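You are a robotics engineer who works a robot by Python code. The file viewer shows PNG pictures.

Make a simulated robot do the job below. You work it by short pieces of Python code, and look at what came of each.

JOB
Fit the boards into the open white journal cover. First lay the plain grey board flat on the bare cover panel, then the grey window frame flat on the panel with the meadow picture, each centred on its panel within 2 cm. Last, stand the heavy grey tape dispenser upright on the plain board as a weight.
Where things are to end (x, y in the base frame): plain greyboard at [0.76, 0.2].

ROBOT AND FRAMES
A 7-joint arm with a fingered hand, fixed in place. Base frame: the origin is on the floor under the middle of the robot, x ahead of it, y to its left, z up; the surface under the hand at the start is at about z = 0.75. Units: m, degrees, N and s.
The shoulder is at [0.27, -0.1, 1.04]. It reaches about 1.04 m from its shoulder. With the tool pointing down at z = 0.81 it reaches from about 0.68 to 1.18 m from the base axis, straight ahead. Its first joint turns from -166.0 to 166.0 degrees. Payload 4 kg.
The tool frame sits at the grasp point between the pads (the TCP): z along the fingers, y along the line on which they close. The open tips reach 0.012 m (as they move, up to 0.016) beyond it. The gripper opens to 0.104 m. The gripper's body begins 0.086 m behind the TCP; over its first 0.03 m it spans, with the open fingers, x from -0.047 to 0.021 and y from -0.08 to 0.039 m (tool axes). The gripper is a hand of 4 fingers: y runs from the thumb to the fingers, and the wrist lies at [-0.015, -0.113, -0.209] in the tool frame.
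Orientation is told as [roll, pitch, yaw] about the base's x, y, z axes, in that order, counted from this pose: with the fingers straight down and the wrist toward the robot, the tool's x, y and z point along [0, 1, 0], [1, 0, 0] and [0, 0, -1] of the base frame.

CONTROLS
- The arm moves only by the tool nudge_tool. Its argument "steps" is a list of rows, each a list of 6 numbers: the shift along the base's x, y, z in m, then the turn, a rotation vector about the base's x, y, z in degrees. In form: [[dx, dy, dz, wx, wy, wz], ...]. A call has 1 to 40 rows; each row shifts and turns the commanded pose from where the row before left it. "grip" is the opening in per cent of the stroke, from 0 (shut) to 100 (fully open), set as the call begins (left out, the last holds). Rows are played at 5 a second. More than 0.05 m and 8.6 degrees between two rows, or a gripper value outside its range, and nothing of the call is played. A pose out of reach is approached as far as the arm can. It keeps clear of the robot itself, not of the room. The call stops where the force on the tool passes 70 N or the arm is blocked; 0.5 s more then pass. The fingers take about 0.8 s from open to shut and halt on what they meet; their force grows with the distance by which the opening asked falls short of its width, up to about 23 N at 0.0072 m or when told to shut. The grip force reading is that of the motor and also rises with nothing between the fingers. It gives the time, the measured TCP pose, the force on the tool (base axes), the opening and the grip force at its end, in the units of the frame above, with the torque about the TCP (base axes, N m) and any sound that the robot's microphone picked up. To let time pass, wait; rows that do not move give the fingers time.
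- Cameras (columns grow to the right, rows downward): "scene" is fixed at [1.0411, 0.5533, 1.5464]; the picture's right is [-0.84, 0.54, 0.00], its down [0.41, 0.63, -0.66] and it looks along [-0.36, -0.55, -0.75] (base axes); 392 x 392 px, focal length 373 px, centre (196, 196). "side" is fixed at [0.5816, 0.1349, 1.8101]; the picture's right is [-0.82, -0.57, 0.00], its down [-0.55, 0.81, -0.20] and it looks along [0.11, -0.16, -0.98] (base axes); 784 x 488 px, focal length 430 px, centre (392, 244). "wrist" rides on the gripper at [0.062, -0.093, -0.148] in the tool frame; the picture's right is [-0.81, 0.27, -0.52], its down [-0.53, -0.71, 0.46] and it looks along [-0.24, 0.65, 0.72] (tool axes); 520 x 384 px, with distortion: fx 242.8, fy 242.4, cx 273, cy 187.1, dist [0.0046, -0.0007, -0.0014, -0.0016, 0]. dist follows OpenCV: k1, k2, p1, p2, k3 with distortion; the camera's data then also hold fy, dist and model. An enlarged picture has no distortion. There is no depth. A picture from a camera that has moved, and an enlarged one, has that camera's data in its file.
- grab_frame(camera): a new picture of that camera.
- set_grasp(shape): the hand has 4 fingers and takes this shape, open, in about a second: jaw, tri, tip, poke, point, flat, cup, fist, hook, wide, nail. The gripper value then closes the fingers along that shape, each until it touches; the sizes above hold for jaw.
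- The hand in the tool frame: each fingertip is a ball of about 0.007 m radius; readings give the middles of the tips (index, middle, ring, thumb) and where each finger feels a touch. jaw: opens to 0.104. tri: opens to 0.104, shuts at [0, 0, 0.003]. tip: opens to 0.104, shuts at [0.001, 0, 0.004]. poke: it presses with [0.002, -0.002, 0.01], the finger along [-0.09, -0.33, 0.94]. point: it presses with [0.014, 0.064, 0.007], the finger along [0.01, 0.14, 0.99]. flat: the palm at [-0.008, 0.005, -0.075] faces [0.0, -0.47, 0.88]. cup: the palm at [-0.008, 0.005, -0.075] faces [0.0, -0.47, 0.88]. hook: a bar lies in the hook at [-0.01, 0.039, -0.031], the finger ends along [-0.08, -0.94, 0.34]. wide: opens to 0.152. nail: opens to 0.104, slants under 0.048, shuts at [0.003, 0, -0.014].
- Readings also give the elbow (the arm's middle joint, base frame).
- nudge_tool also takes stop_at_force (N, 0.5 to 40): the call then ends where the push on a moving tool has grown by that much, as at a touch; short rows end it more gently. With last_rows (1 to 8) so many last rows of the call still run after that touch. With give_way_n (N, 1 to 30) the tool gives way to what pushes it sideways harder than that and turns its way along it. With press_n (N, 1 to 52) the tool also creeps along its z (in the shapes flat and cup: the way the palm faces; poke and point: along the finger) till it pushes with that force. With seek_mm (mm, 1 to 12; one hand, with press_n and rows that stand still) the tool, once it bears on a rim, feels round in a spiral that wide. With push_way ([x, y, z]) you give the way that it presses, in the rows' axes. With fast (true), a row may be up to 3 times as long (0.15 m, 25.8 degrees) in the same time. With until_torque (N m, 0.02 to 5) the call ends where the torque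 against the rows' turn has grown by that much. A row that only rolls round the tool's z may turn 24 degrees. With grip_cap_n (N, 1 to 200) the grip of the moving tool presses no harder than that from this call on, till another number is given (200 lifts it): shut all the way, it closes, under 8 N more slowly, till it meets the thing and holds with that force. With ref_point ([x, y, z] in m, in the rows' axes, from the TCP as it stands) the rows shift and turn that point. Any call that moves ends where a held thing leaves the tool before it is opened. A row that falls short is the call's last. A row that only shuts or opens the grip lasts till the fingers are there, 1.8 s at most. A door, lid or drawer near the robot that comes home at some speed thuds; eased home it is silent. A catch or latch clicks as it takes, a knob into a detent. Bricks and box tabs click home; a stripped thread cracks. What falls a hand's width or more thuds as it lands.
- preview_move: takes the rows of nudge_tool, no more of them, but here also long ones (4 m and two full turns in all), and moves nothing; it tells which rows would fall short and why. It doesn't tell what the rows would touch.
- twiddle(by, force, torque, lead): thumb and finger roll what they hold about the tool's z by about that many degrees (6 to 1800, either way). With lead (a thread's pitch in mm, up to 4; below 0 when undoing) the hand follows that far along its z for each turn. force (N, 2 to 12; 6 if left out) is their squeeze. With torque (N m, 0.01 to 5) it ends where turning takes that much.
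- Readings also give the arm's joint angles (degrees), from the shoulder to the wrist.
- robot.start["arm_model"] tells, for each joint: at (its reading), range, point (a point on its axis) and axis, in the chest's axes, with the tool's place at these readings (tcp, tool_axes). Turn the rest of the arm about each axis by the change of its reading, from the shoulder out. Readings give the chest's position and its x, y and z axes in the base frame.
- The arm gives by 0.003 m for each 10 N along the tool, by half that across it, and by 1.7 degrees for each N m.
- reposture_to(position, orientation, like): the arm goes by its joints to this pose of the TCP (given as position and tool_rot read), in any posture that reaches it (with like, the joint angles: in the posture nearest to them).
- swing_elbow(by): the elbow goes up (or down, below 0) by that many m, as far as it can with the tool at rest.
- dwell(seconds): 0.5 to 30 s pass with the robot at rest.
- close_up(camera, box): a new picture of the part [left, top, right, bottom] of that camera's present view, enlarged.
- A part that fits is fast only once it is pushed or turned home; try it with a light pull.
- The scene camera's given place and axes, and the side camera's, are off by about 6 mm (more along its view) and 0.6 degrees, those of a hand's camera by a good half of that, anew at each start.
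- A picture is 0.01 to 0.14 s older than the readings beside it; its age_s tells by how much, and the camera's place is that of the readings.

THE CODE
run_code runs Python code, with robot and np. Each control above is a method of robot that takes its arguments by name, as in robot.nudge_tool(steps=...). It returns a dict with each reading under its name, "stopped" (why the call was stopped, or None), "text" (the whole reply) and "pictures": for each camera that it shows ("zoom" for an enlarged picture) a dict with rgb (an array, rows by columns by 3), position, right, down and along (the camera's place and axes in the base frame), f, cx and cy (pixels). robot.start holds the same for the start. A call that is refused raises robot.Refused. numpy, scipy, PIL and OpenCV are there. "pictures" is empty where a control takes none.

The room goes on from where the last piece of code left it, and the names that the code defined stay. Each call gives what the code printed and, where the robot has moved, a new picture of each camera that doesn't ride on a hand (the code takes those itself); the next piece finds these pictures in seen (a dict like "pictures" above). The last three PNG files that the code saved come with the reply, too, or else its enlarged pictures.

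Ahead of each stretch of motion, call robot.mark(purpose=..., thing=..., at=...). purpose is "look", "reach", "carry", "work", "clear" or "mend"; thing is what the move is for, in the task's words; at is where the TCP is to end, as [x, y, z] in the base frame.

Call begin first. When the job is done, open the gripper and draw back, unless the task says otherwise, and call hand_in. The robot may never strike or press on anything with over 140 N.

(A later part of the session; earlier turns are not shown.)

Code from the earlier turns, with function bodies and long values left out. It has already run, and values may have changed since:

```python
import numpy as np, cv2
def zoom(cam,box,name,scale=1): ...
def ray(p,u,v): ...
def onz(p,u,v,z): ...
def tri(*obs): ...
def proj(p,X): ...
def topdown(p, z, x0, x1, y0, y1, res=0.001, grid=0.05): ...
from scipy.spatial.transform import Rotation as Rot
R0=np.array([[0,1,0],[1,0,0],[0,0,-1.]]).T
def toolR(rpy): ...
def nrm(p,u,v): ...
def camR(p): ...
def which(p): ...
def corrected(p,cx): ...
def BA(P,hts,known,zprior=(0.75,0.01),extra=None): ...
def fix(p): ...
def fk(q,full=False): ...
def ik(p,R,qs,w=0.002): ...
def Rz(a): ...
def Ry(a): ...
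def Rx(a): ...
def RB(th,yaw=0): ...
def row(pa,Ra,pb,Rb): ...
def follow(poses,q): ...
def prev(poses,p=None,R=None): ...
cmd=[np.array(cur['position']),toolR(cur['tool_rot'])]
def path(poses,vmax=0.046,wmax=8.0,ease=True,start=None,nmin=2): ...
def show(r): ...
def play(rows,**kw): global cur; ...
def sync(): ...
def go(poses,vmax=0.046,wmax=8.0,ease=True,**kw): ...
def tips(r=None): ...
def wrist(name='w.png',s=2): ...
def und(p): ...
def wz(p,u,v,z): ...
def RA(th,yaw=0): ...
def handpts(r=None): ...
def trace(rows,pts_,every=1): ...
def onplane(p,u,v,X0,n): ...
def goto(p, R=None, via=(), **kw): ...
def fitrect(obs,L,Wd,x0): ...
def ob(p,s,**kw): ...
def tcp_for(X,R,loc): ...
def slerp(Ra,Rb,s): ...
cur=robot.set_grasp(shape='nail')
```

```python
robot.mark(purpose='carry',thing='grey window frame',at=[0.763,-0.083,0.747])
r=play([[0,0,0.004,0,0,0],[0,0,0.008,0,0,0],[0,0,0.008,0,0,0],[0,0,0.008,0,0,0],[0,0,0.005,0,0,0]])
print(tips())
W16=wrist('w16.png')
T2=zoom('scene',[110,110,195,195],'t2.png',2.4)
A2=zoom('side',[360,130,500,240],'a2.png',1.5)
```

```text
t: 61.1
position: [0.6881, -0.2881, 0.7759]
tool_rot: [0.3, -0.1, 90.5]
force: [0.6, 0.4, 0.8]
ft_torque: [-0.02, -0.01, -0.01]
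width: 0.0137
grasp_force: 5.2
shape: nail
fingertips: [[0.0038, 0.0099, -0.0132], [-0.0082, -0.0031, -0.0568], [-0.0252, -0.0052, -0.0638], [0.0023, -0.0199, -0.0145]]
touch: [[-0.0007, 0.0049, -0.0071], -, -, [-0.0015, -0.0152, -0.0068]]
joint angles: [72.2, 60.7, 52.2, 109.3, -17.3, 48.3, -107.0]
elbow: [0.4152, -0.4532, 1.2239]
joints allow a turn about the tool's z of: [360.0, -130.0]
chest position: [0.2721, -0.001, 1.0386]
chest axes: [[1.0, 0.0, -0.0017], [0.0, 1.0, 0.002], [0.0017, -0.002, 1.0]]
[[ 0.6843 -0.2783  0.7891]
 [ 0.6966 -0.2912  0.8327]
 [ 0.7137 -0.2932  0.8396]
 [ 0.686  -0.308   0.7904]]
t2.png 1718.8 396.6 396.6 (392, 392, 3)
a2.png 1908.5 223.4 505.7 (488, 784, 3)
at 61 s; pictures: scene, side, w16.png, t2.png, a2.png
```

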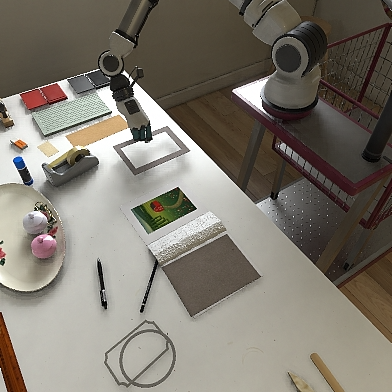

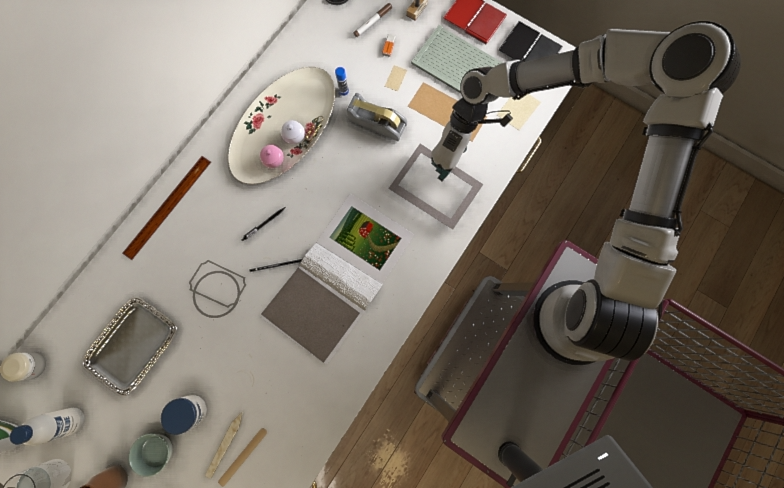

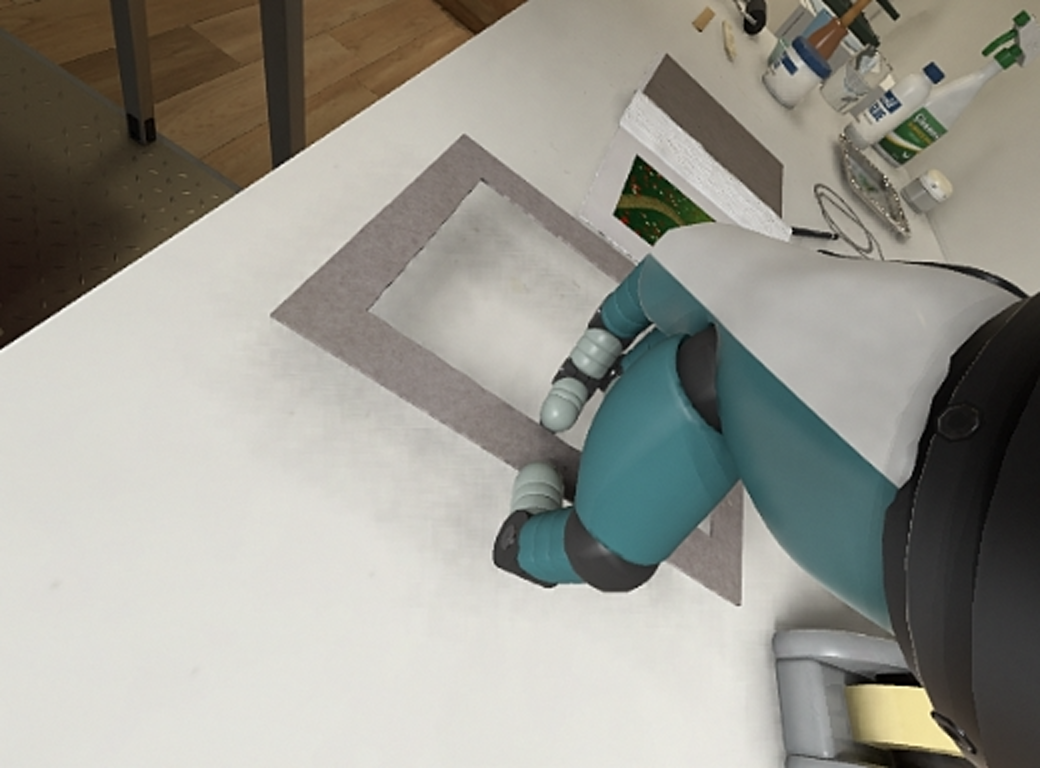

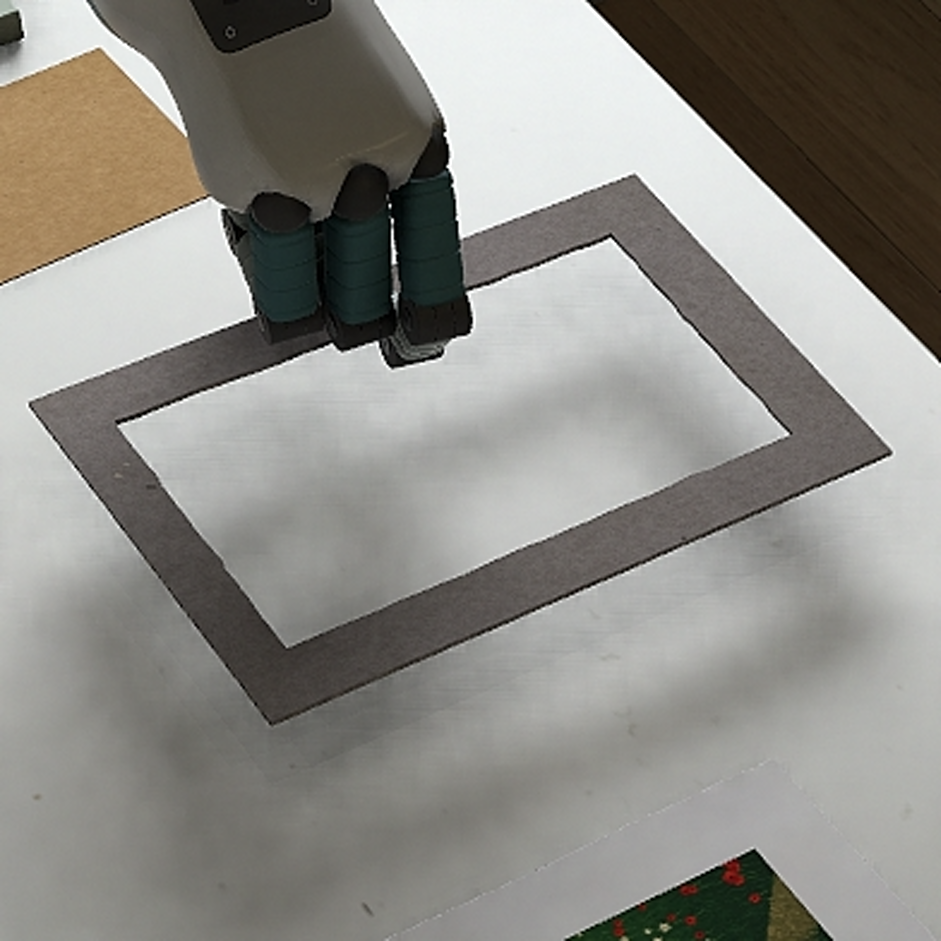

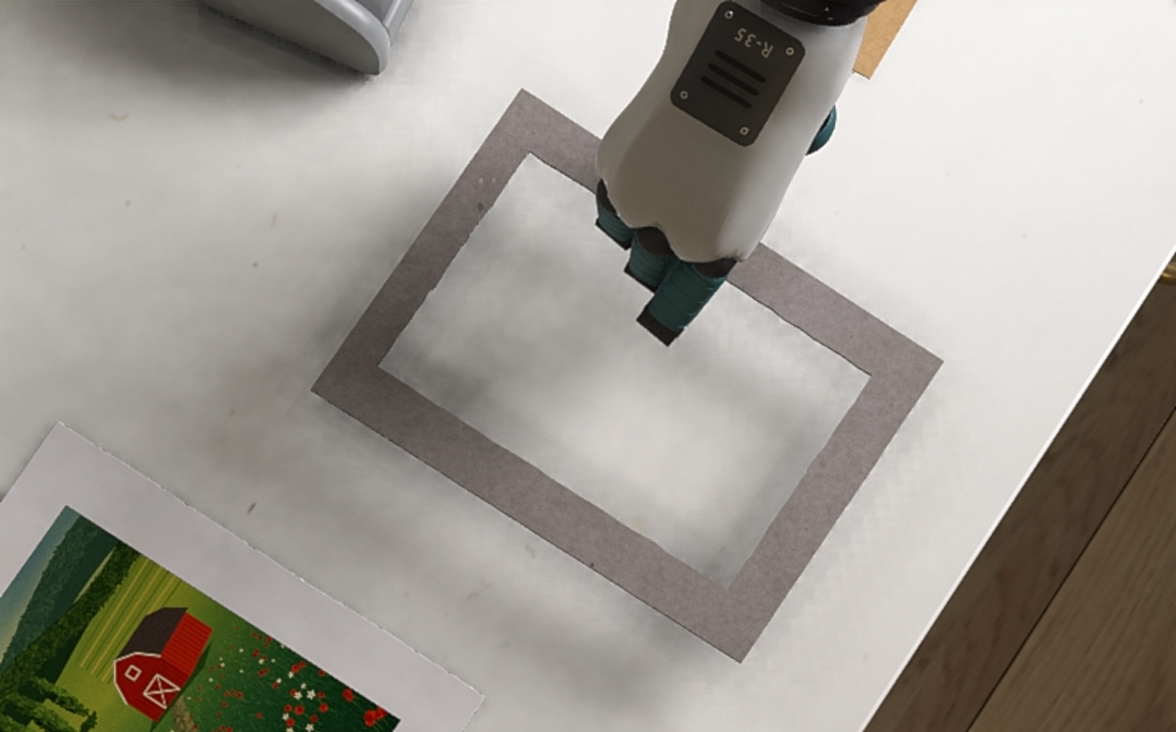

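```python
fc,fR,fC=fitrect(ob(W16,2,NR=(271,315),NL=(464,134),FR=(742,605))+ob(T2,2.4,NR=(635,175),FR=(29,403),FL=(272,722),NL=(892,452))+ob(A2,1.5,NR=(943,361),FR=(521,89),FL=(311,390),NL=(741,663)),0.192,0.143,np.array([0.69,-0.23,0.78,0,0,0]))
print('panel',wz(A2,59/1.5,421/1.5,0.7515),wz(A2,485/1.5,694/1.5,0.7515),wz(A2,66/1.5,506/1.5,0.7515),wz(A2,401/1.5,719/1.5,0.7515))
pc=np.array(cur['position'])
fyaw=Rot.from_matrix(fR).as_euler('xyz',degrees=True)[2]
dR=Rz(1.0-fyaw)
pt=np.array([0.7635,-0.0262,0])+dR@(pc-fc);pt[2]=0.762;print(pt,fyaw)
mid=pc+(pt-pc)*0.6;mid[2]=0.779
r=goto(pt,dR@cmd[1],via=[(mid,cmd[1])],vmax=0.018)
print(tips())
W17=wrist('w17.png')
T2=zoom('scene',[110,165,215,270],'t2.png',2.4)
A2=zoom('side',[295,180,435,295],'a2.png',1.5)
```

```text
centre [ 0.688  -0.2307  0.7833] rpy [-0.6 -0.5 -0.1] rms mm 1.14
NR [ 0.5918 -0.3019  0.7833]
NL [ 0.5922 -0.1589  0.7818]
FR [ 0.7838 -0.3024  0.7848]
FL [ 0.7842 -0.1594  0.7834]
panel [ 0.8638 -0.1015  0.7515] [ 0.6675 -0.1032  0.7515] [ 0.8419 -0.075   0.7515] [ 0.6885 -0.0773  0.7515]
[ 0.7647 -0.0836  0.762 ] -0.147112872946594
15 rows
t: 62.7
position: [0.7075, -0.2345, 0.7799]
tool_rot: [0.4, -0.1, 90.7]
force: [0.6, 0.7, 0.2]
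ft_torque: [-0.04, -0.01, -0.04]
width: 0.0004
grasp_force: 0.0
shape: nail
fingertips: [[0.0042, 0.0039, -0.0131], [-0.0081, -0.0047, -0.0466], [-0.0246, -0.0065, -0.0561], [0.0018, -0.0117, -0.0149]]
joint angles: [67.1, 60.1, 52.8, 111.3, -16.3, 44.0, -102.6]
elbow: [0.447, -0.4372, 1.2305]
joints allow a turn about the tool's z of: [360.0, -140.0]
chest position: [0.2722, -0.0009, 1.0386]
chest axes: [[1.0, 0.0003, -0.0017], [-0.0003, 1.0, 0.0018], [0.0017, -0.0018, 1.0]]
stopped in row 6: the held thing left the tool; the commanded pose is now the measured one
[[ 0.7033 -0.2307  0.793 ]
 [ 0.716  -0.2392  0.8264]
 [ 0.7326 -0.2408  0.8358]
 [ 0.7059 -0.2462  0.7948]]
t2.png 1391.4 321.1 115.7 (392, 392, 3)
a2.png 1825.6 506.6 271.6 (488, 784, 3)
at 63 s; pictures: scene, side, w17.png, t2.png, a2.png
```

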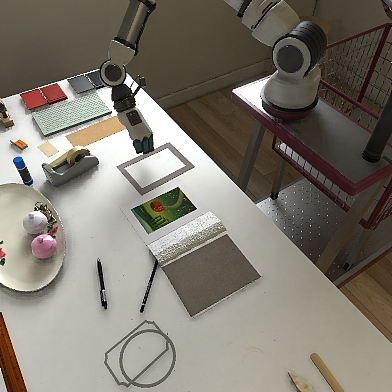

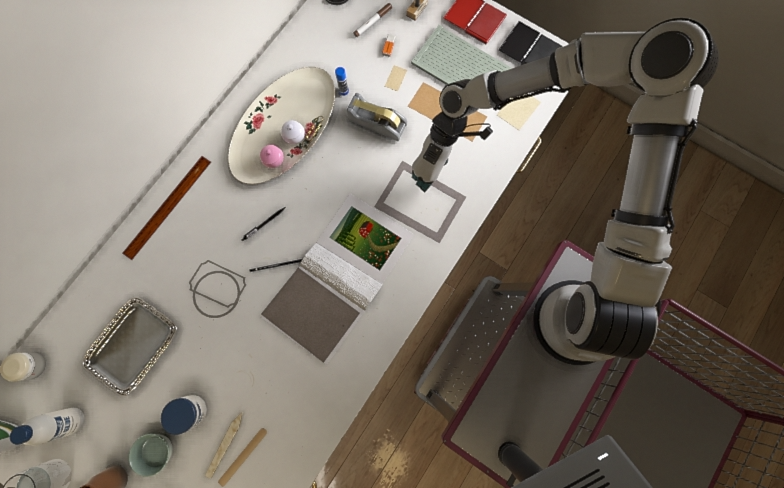

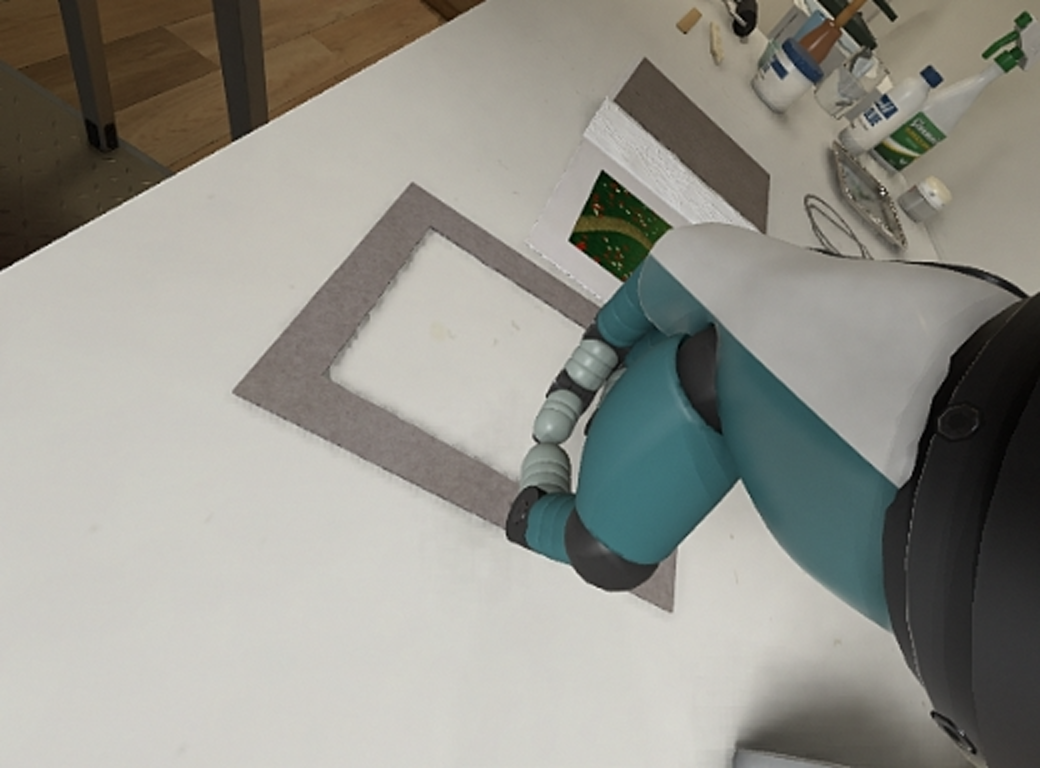

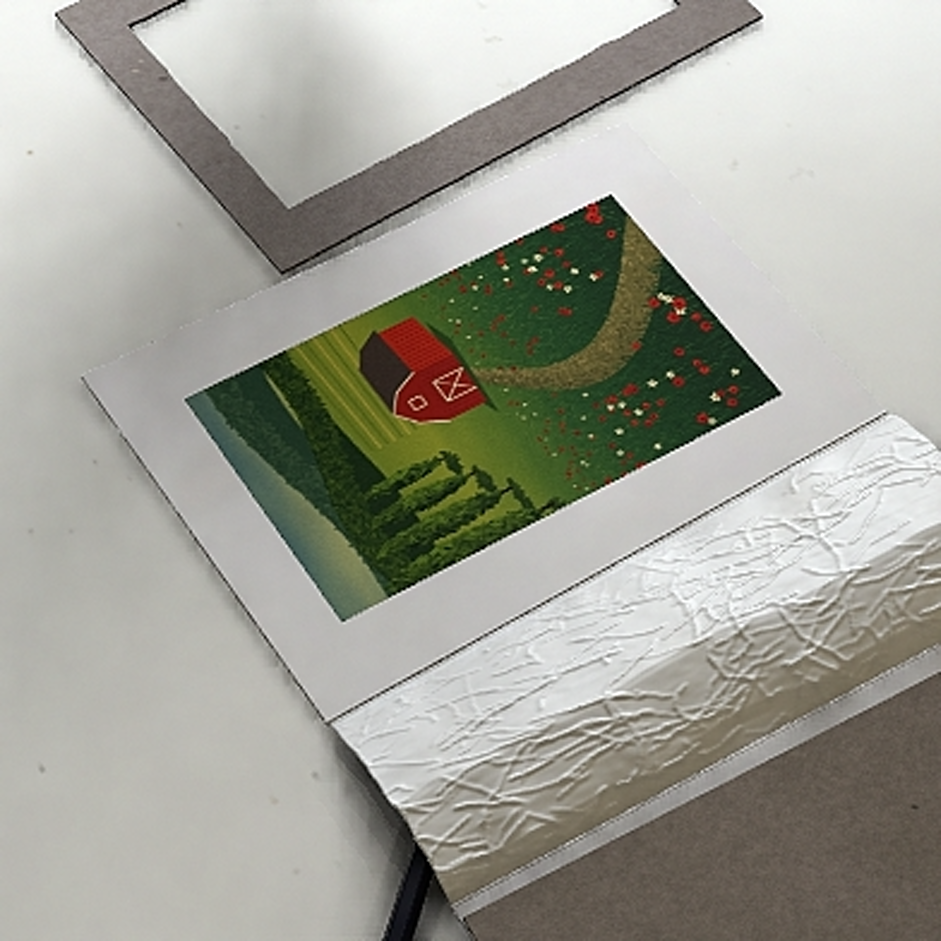

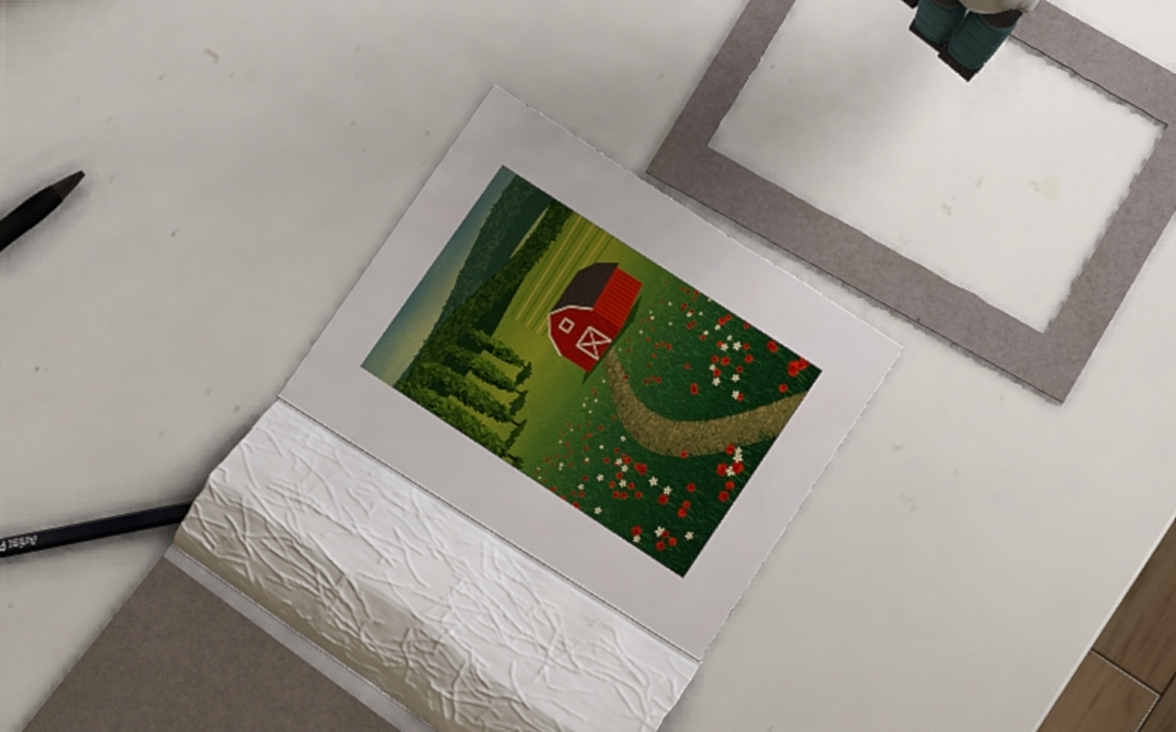

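```python
fc,fR,fC=fitrect(ob(W17,2,NR=(234,392),NL=(413,182),FR=(674,612))+ob(T2,2.4,FR=(56,15),FL=(283,271),NL=(762,17))+ob(A2,1.5,FL=(647,171),NL=(1061,404)),0.192,0.143,np.array([0.69,-0.18,0.75,0,0,0]))
for k,(u,v) in dict(NR=(234,392),FR=(674,612),iNR=(328,374),inner=(518,483),outer=(503,527)).items(): print(k,wz(W17,u/2,v/2,0.752))
fyaw=Rot.from_matrix(fR).as_euler('xyz',degrees=True)[2]
a,b=wz(W17,234/2,392/2,0.752),wz(W17,674/2,612/2,0.752)
d=(b-a)/np.linalg.norm(b-a);print(np.degrees(np.arctan2(d[1],d[0])))
strip=(a+b)/2+0.0104*np.array([-d[1],d[0],0]);print(strip)
```

```text
centre [ 0.7022 -0.1836  0.7536] rpy [-0.9  0.8  3.6] rms mm 0.83
NR [ 0.6109 -0.2609  0.756 ]
NL [ 0.602  -0.1182  0.7538]
FR [ 0.8025 -0.249   0.7534]
FL [ 0.7936 -0.1063  0.7513]
NR [ 0.6094 -0.259   0.752 ]
FR [ 0.8045 -0.2495  0.752 ]
iNR [ 0.6288 -0.2356  0.752 ]
inner [ 0.7146 -0.2342  0.752 ]
outer [ 0.7153 -0.2541  0.752 ]
2.786084849233493
[ 0.7065 -0.2439  0.752 ]
at 63 s; pictures: none, as the robot has not moved
```

```python
robot.mark(purpose='mend',thing='grey window frame',at=[0.708,-0.244,0.744])
Rg=Rz(93.3)@R0
r=goto([0.7082,-0.2442,0.748],Rg,via=[([0.708,-0.2425,0.766],slerp(cmd[1],Rg,0.7))],vmax=0.007,wmax=2,grip=30)
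print(tips())
r=play([[0]*6]*7,press_n=4)
print(tips())
T1=zoom('wrist',[225,165,335,305],'t1.png',2)
```

```text
7 rows
t: 64.6
position: [0.709, -0.2448, 0.7454]
tool_rot: [0.1, 0.0, 93.0]
force: [0.4, -0.1, 0.8]
ft_torque: [0.02, -0.02, -0.01]
width: 0.0304
grasp_force: 0.0
shape: nail
fingertips: [[0.0018, 0.0219, -0.0131], [-0.0081, -0.0047, -0.0466], [-0.0251, -0.0072, -0.0549], [0.0024, -0.0229, -0.0153]]
joint angles: [66.0, 63.7, 50.5, 109.0, -18.8, 44.2, -105.2]
elbow: [0.4529, -0.4462, 1.2048]
joints allow a turn about the tool's z of: [360.0, -130.0]
chest position: [0.2722, -0.001, 1.0386]
chest axes: [[1.0, 0.0, -0.0017], [0.0, 1.0, 0.0019], [0.0017, -0.0019, 1.0]]
[[ 0.7061 -0.223   0.7585]
 [ 0.7174 -0.2491  0.792 ]
 [ 0.7345 -0.2507  0.8003]
 [ 0.7078 -0.2678  0.7607]]
t: 66.2
position: [0.7095, -0.2433, 0.7431]
tool_rot: [0.2, 0.0, 93.3]
force: [0.8, -1.1, 4.6]
mean force: [0.0, -0.06, 2.05]
ft_torque: [0.01, 0.04, -0.01]
width: 0.0314
grasp_force: 0.1
shape: nail
fingertips: [[0.0017, 0.0218, -0.0139], [-0.0081, -0.0047, -0.0466], [-0.0251, -0.0072, -0.0549], [0.0024, -0.0229, -0.0153]]
touch: [[0.0067, 0.0168, -0.0074], -, -, [0.0005, -0.024, -0.0072]]
joint angles: [65.8, 64.1, 50.3, 108.8, -19.0, 44.2, -105.4]
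elbow: [0.4602, -0.4469, 1.2002]
joints allow a turn about the tool's z of: [360.0, -130.0]
chest position: [0.2721, -0.0009, 1.0386]
chest axes: [[1.0, 0.0, -0.0016], [0.0, 1.0, 0.0019], [0.0016, -0.0019, 1.0]]
[[ 0.7066 -0.2216  0.757 ]
 [ 0.718  -0.2475  0.7897]
 [ 0.7352 -0.249   0.7979]
 [ 0.7085 -0.2663  0.7584]]
t1.png 665.9 240.4 60.7 (385, 520, 3)
at 66 s; pictures: scene, side, t1.png
```

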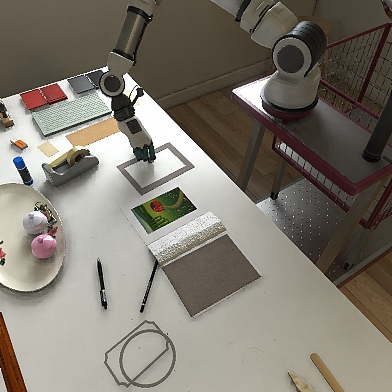

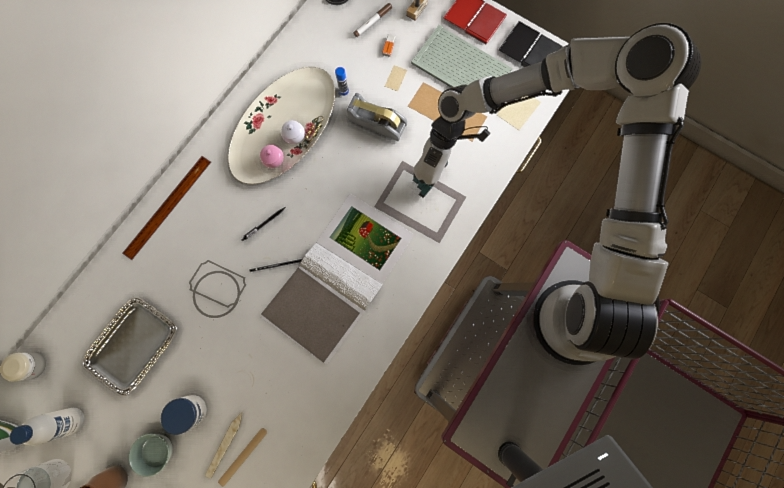

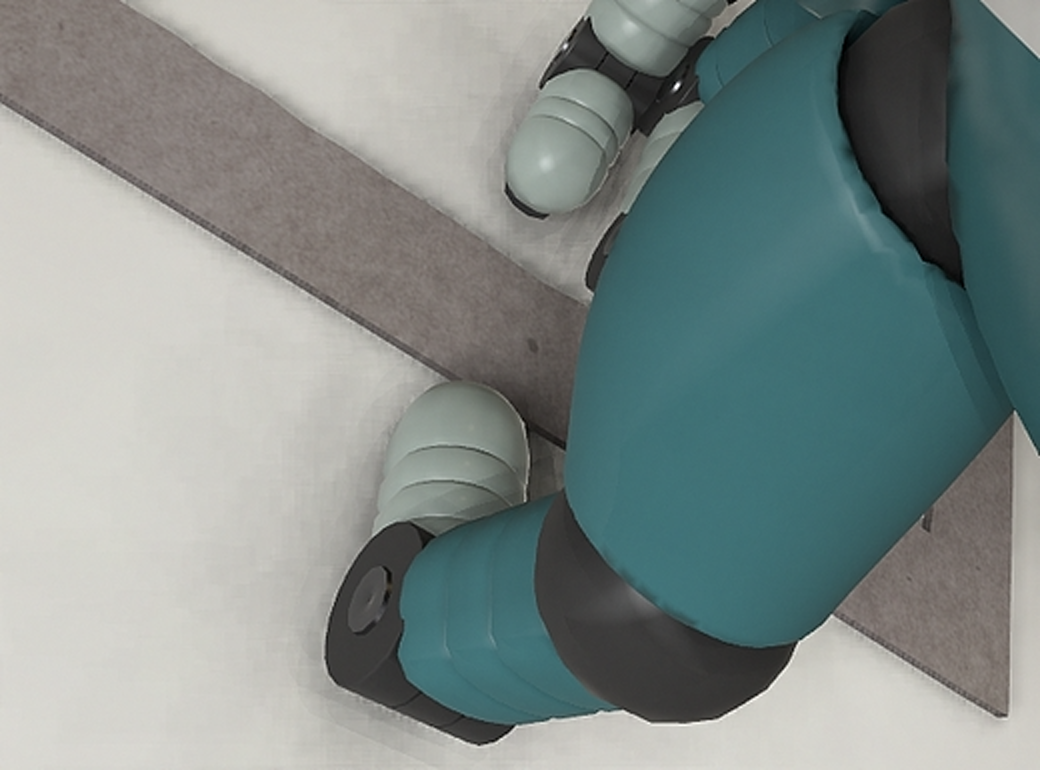

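```python
r=play([[0]*6]*6,press_n=4,grip=0,grip_cap_n=12)
print(tips())
T1=zoom('wrist',[225,165,335,305],'t1.png',2)
T3=zoom('wrist',[250,195,315,260],'t3.png',2)
T2=zoom('scene',[110,125,200,215],'t2.png',2.4)
```

```text
t: 67.9
position: [0.7078, -0.2449, 0.7431]
tool_rot: [0.2, -0.1, 93.3]
force: [1.0, -1.8, 6.4]
mean force: [0.03, 0.92, 4.66]
ft_torque: [-0.04, 0.0, 0.05]
width: 0.0138
grasp_force: 12.1
shape: nail
fingertips: [[0.0044, 0.0113, -0.0125], [-0.008, -0.0043, -0.0493], [-0.0254, -0.0069, -0.0575], [0.0031, -0.019, -0.0137]]
touch: [[-0.0006, 0.0071, -0.0078], -, -, [-0.0009, -0.0139, -0.0076]]
joint angles: [65.9, 64.0, 50.4, 108.7, -19.0, 44.4, -105.5]
elbow: [0.4574, -0.4485, 1.203]
joints allow a turn about the tool's z of: [360.0, -130.0]
chest position: [0.272, -0.001, 1.0386]
chest axes: [[1.0, 0.0, -0.0016], [0.0, 1.0, 0.0019], [0.0016, -0.0019, 1.0]]
[[ 0.7028 -0.2339  0.7556]
 [ 0.7162 -0.2488  0.7924]
 [ 0.7338 -0.2504  0.8005]
 [ 0.7058 -0.2641  0.7568]]
t1.png 665.9 240.4 60.7 (385, 520, 3)
t3.png 1435.2 203.6 -47.0 (385, 520, 3)
t2.png 1623.3 374.6 309.2 (392, 392, 3)
at 68 s; pictures: scene, side, t1.png, t3.png, t2.png
```

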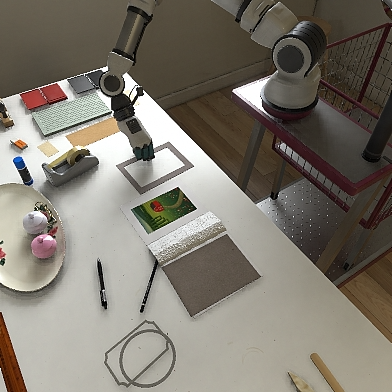

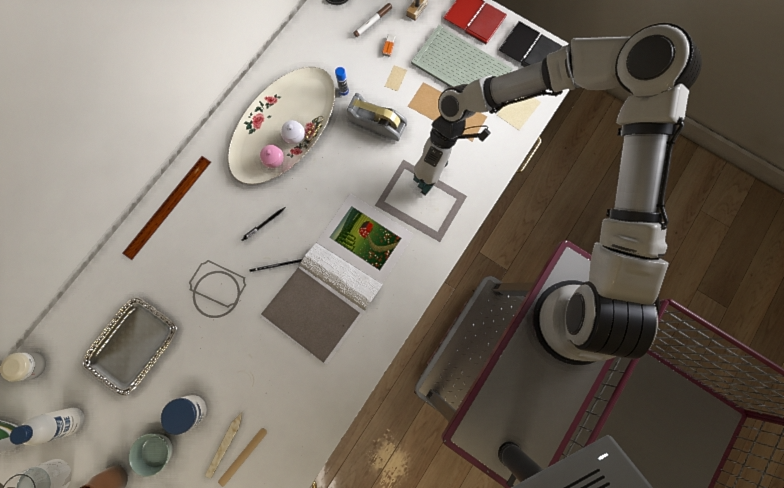

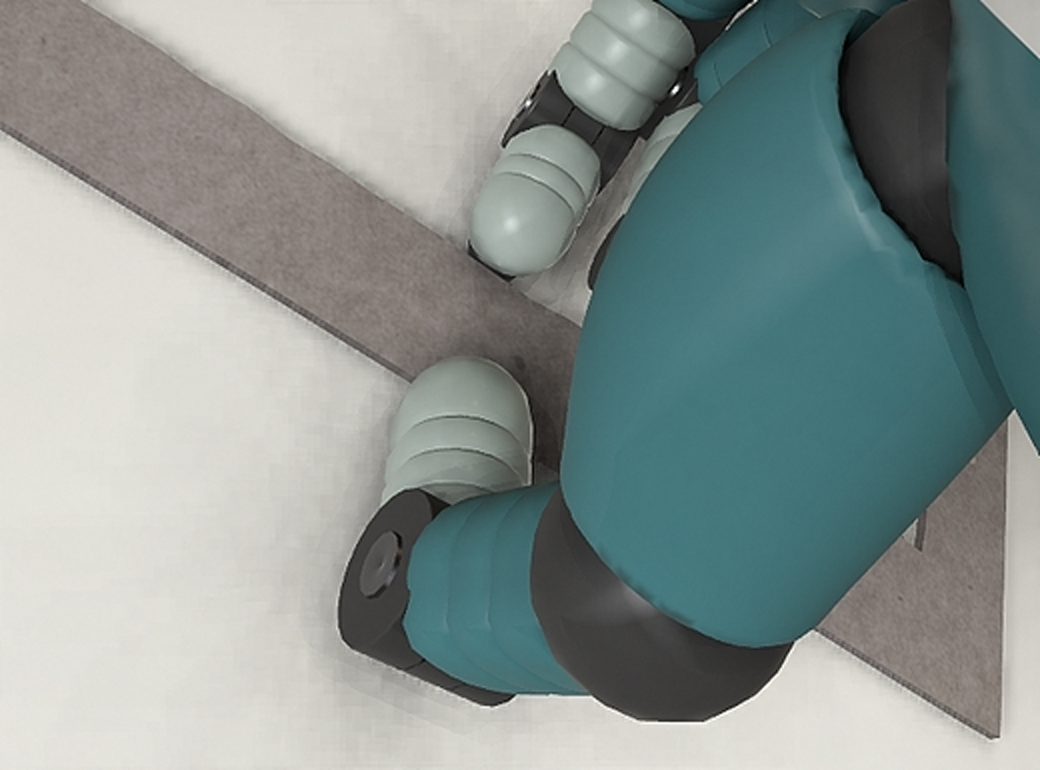

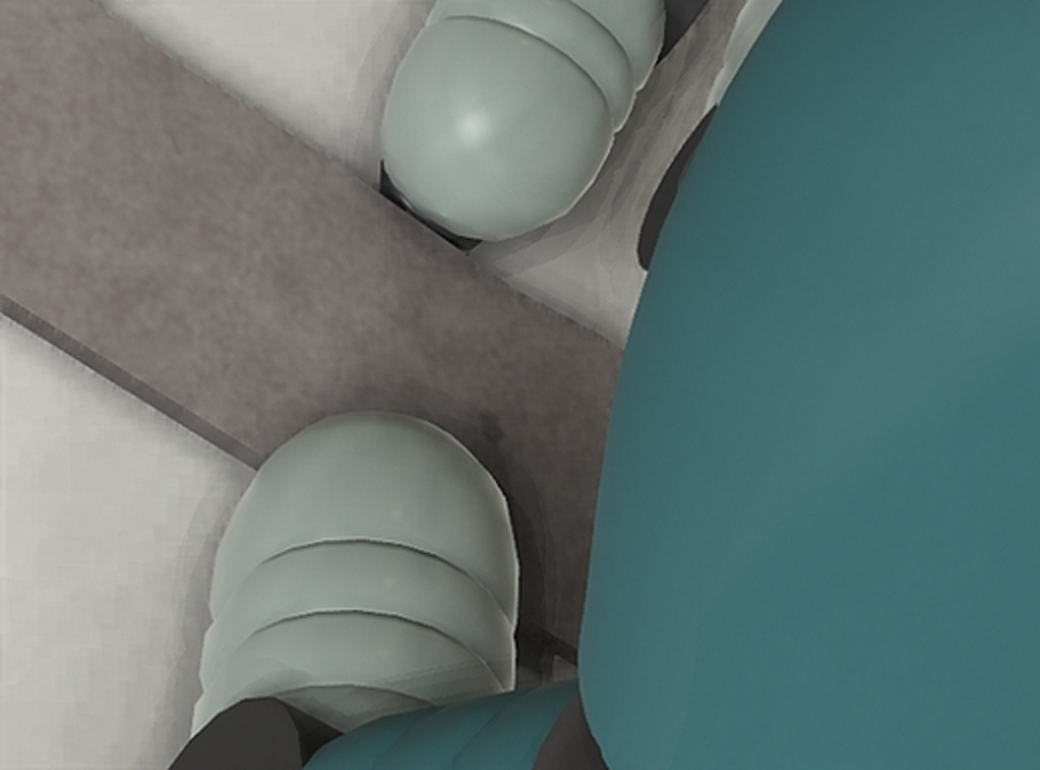

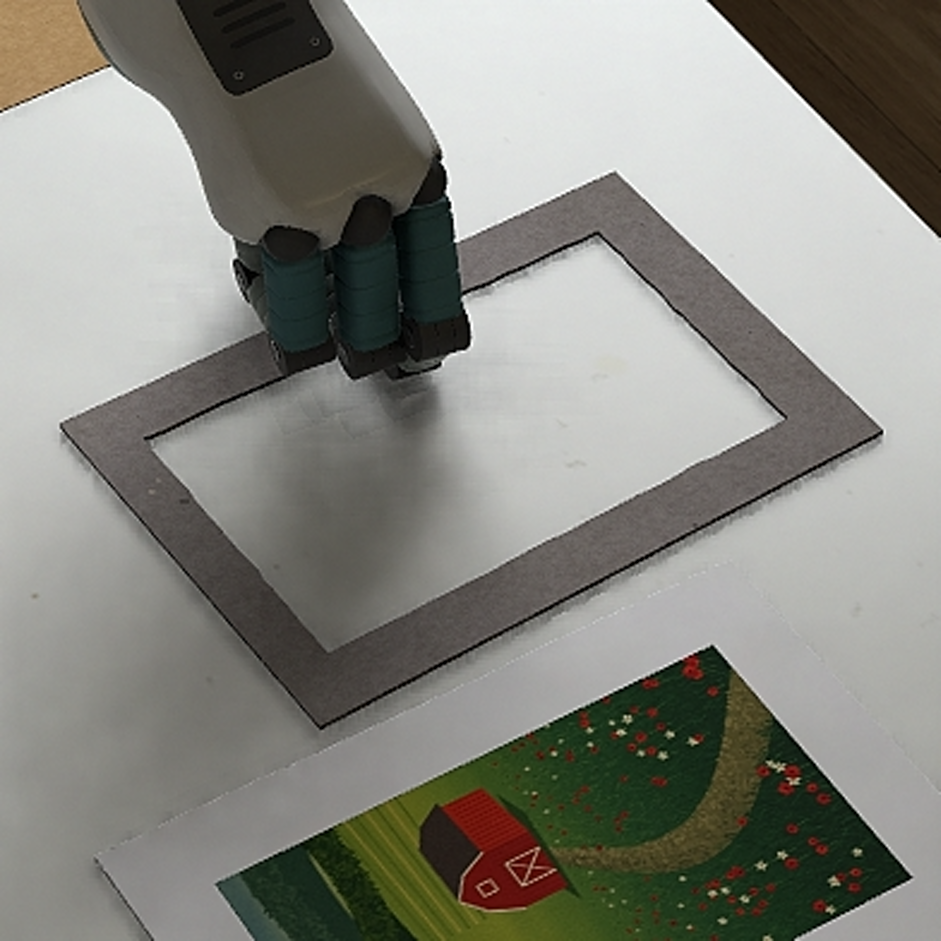

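```python
A3=robot.close_up(camera='side',box=[360,145,490,255])['pictures']['zoom']
cs={k:wz(T2,u/2.4,v/2.4,0.752) for k,(u,v) in dict(NR=(615,171),FR=(60,425),FL=(321,726),NL=(883,431)).items()}
fc=sum(cs.values())/4;d=cs['FR']+cs['FL']-cs['NR']-cs['NL'];fyaw=np.degrees(np.arctan2(d[1],d[0]))
pic=[wz(T2,u/2.4,v/2.4,0.7515) for u,v in [(216,883),(714,645),(912,875)]];print(fc,fyaw,'picture centre',(pic[0]+pic[2])/2,np.degrees(np.arctan2(*(pic[0]-pic[1])[[1,0]])))
pc=np.array(cur['position']);dR=Rz(1.0-fyaw)
pt=np.array([0.7638,-0.0268,0])+dR@(pc-fc);D=pt-pc;D[2]=0;print(pt,D)
w=np.array([0,0.03,0.12,0.19,0.21,0.21,0.15,0.07,0.02,0,0]);w/=w.sum()
dz=[0.006,0.006,0.001,0,0,0,0,-0.002,-0.003,-0.003,-0.002]
rows=[[float(D[0]*a),float(D[1]*a),z,0,0,float((1.0-fyaw)*a)] for a,z in zip(w,dz)]
robot.mark(purpose='carry',thing='grey window frame',at=[float(pt[0]),float(pt[1]),0.745])
r=play(rows)
print(tips())
W18=wrist('w18.png')
T2=zoom('scene',[110,165,215,270],'t2.png',2.4)
A2=zoom('side',[295,180,435,295],'a2.png',1.5)
```

```text
[ 0.7017 -0.1879  0.752 ] 3.249094369841255 picture centre [ 0.7634 -0.0282  0.7515] 0.4305501988824009
[ 0.7677 -0.084  -0.0089] [0.0599 0.1609 0.    ]
t: 70.4
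position: [0.7689, -0.0828, 0.7469]
tool_rot: [-0.1, 0.1, 90.9]
force: [0.4, -0.3, 5.0]
ft_torque: [0.0, 0.01, -0.01]
width: 0.0116
grasp_force: 11.6
shape: nail
fingertips: [[0.0035, 0.0122, -0.0131], [-0.0081, -0.003, -0.0571], [-0.0253, -0.0039, -0.0659], [0.0027, -0.0174, -0.0139]]
touch: [[-0.0015, 0.0069, -0.007], -, -, [-0.0007, -0.0115, -0.0052]]
joint angles: [47.3, 63.4, 50.3, 109.5, -15.7, 31.3, -91.0]
elbow: [0.558, -0.3683, 1.2062]
joints allow a turn about the tool's z of: [360.0, -150.0]
chest position: [0.2714, -0.0018, 1.0388]
chest axes: [[1.0, 0.0001, -0.0018], [-0.0001, 1.0, 0.0015], [0.0018, -0.0015, 1.0]]
[[ 0.7652 -0.0706  0.76  ]
 [ 0.7769 -0.0856  0.804 ]
 [ 0.7941 -0.0862  0.8129]
 [ 0.7664 -0.1002  0.7608]]
t2.png 1391.4 321.1 115.7 (392, 392, 3)
a2.png 1825.6 506.6 271.6 (488, 784, 3)
at 70 s; pictures: scene, side, w18.png, t2.png, a2.png
```

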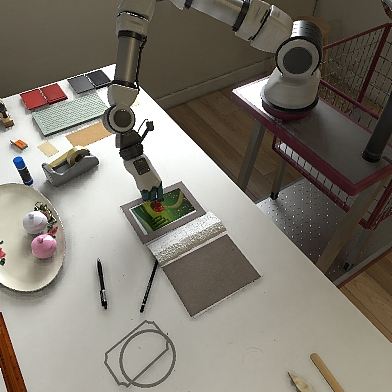

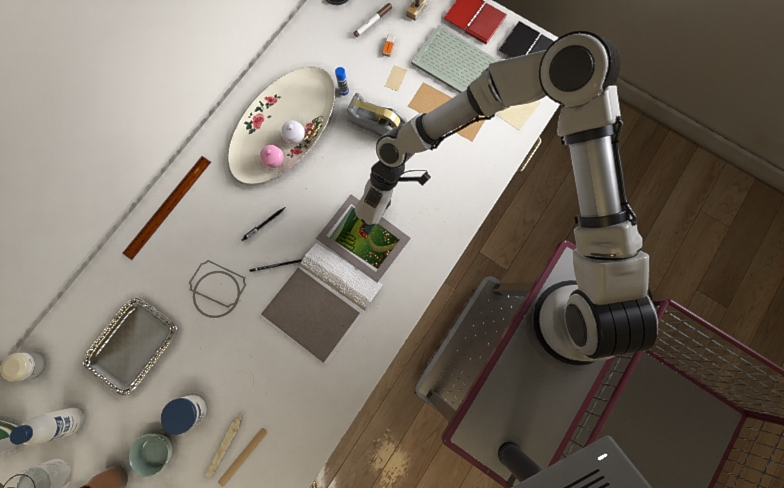

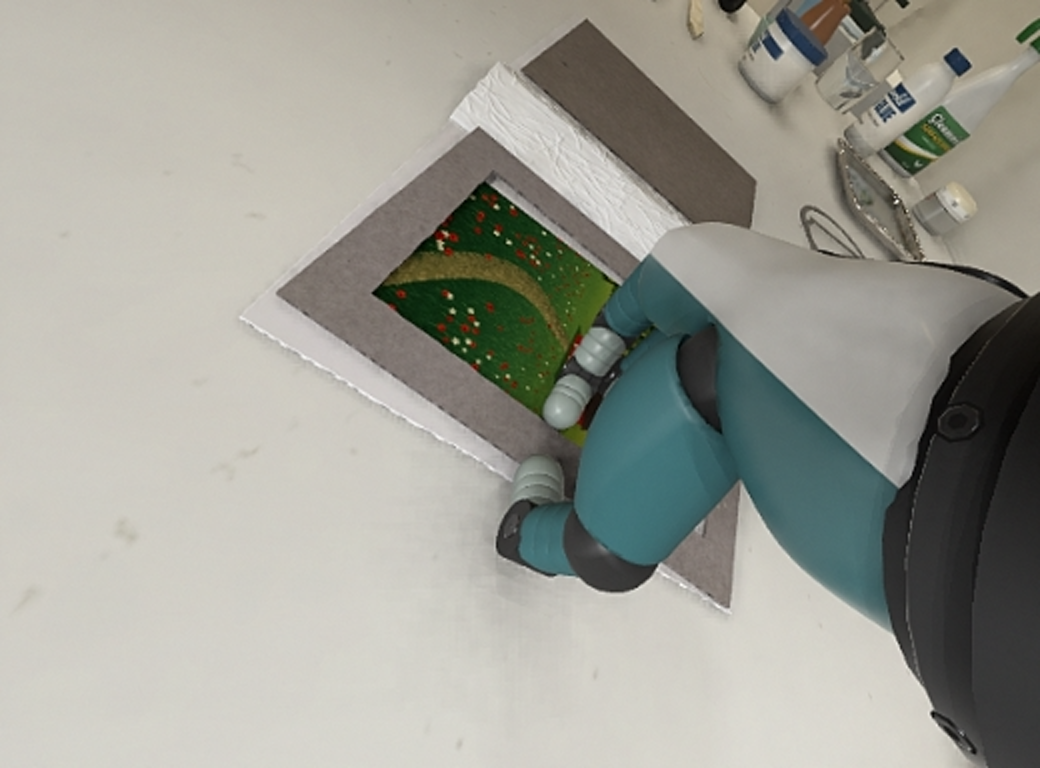

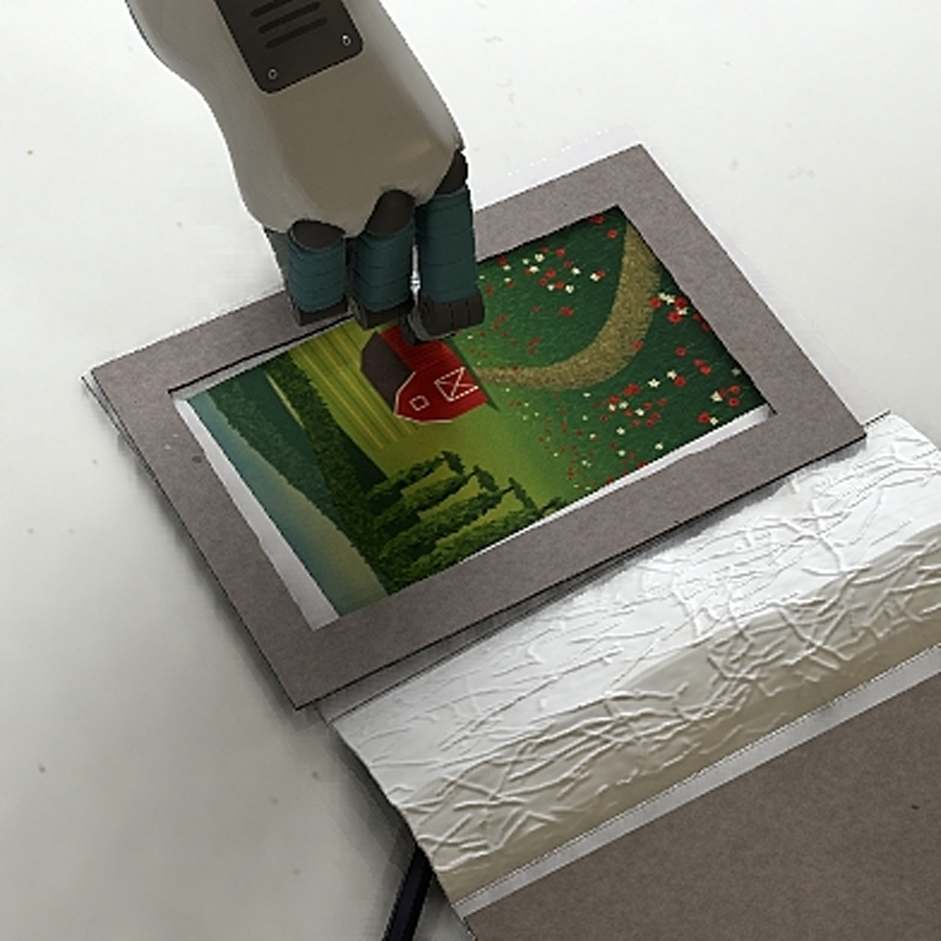

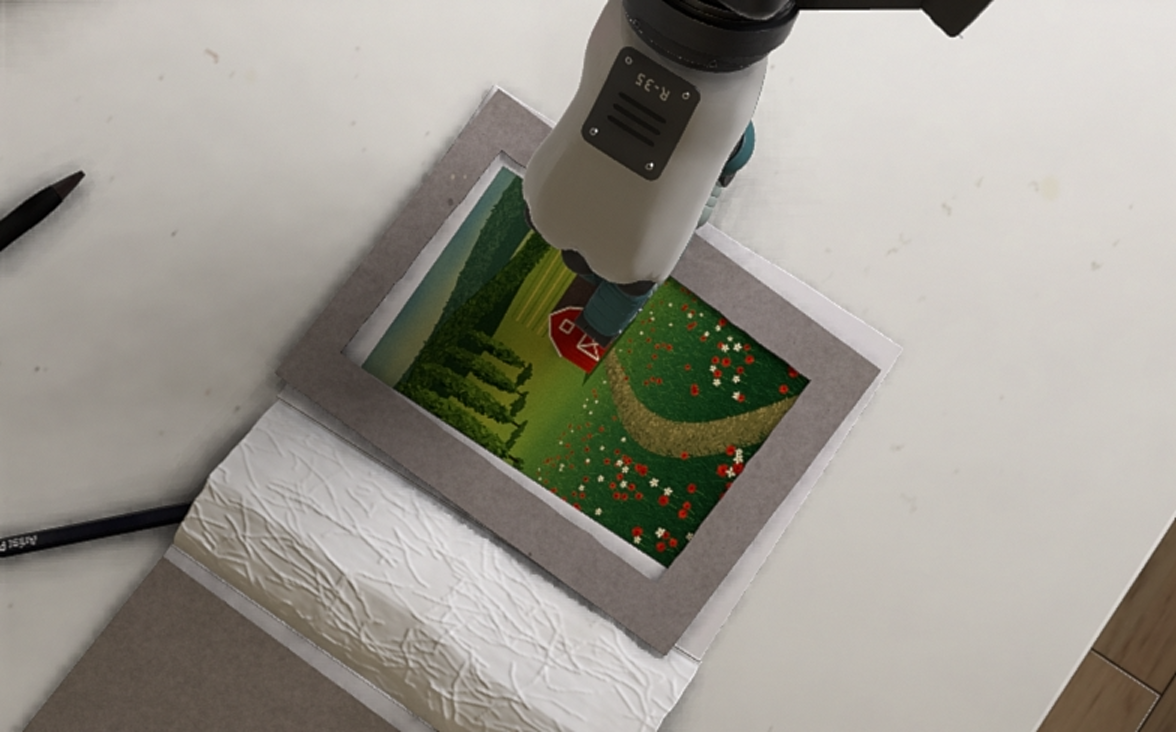

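```python
fc,fR,fC=fitrect(ob(W18,2,NR=(275,292),NL=(478,126),FR=(730,608))+ob(T2,2.4,NR=(641,143),FR=(92,371),FL=(297,707),NL=(867,437))+ob(A2,1.5,FR=(498,90),NR=(880,371),FL=(276,372),NL=(666,656)),0.192,0.143,np.array([0.76,-0.02,0.755,0,0,0]))
for nm,p,s,q in [('side',A2,1.5,dict(FR=(496,85),NR=(902,348),NS=(700,662),FS=(277,397))),('scene',T2,2.4,dict(FR=(81,377),NS=(890,412),FS=(328,723))),('wrist',W18,2,dict(NR=(240,318),NS=(451,119)))]:
    print(nm,{k:wz(p,u/s,v/s,0.7525)[:2] for k,(u,v) in q.items()})
```

```text
centre [ 0.7677 -0.0234  0.7555] rpy [ 0.4  0.1 -2.6] rms mm 0.99
NR [ 0.6686 -0.0905  0.7552]
NL [0.675  0.0524 0.7562]
FR [ 0.8604 -0.0991  0.7549]
FL [0.8668 0.0437 0.7559]
side {'FR': array([ 0.8633, -0.1011]), 'NR': array([ 0.6673, -0.1019]), 'NS': array([0.6635, 0.0458]), 'FS': array([0.8608, 0.0526])}
scene {'FR': array([ 0.8642, -0.101 ]), 'NS': array([0.6629, 0.0457]), 'FS': array([0.8602, 0.052 ])}
wrist {'NR': array([ 0.6651, -0.1023]), 'NS': array([0.6621, 0.0489])}
at 70 s; pictures: none, as the robot has not moved
```

```python
pc=np.array(cur['position']);dR=Rz(3.6)
D=np.array([0.7633,-0.0266,0])+dR@(pc-fc)-pc;D[2]=0;print(D)
rows=[[0,0,0.003,0,0,0]]+[[float(D[0]*a),float(D[1]*a),0,0,0,3.6*a] for a in (0.3,0.4,0.3)]+[[0,0,-0.001,0,0,0]]
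r=play(rows)
W19=wrist('w19.png')
T2=zoom('scene',[110,165,215,270],'t2.png',2.4)
A2=zoom('side',[295,180,435,295],'a2.png',1.5)
```

```text
[-0.0007 -0.0031  0.    ]
t: 71.8
position: [0.767, -0.0862, 0.7473]
tool_rot: [-0.1, -0.1, 94.5]
force: [0.2, 0.3, 1.6]
ft_torque: [0.03, 0.0, -0.04]
width: 0.0084
grasp_force: 11.5
shape: nail
fingertips: [[0.0067, 0.0106, -0.0121], [-0.0081, -0.003, -0.0571], [-0.0253, -0.0039, -0.0659], [0.0027, -0.0169, -0.0132]]
touch: [[0.0056, 0.0073, -0.0054], -, -, [0.0027, -0.0132, -0.0049]]
joint angles: [47.5, 64.0, 51.0, 108.3, -16.6, 34.6, -93.2]
elbow: [0.5557, -0.3674, 1.2022]
joints allow a turn about the tool's z of: [360.0, -140.0]
chest position: [0.2715, -0.0019, 1.0387]
chest axes: [[1.0, 0.0, -0.0018], [0.0, 1.0, 0.0015], [0.0018, -0.0015, 1.0]]
t2.png 1391.4 321.1 115.7 (392, 392, 3)
a2.png 1825.6 506.6 271.6 (488, 784, 3)
at 72 s; pictures: scene, side, w19.png, t2.png, a2.png
```

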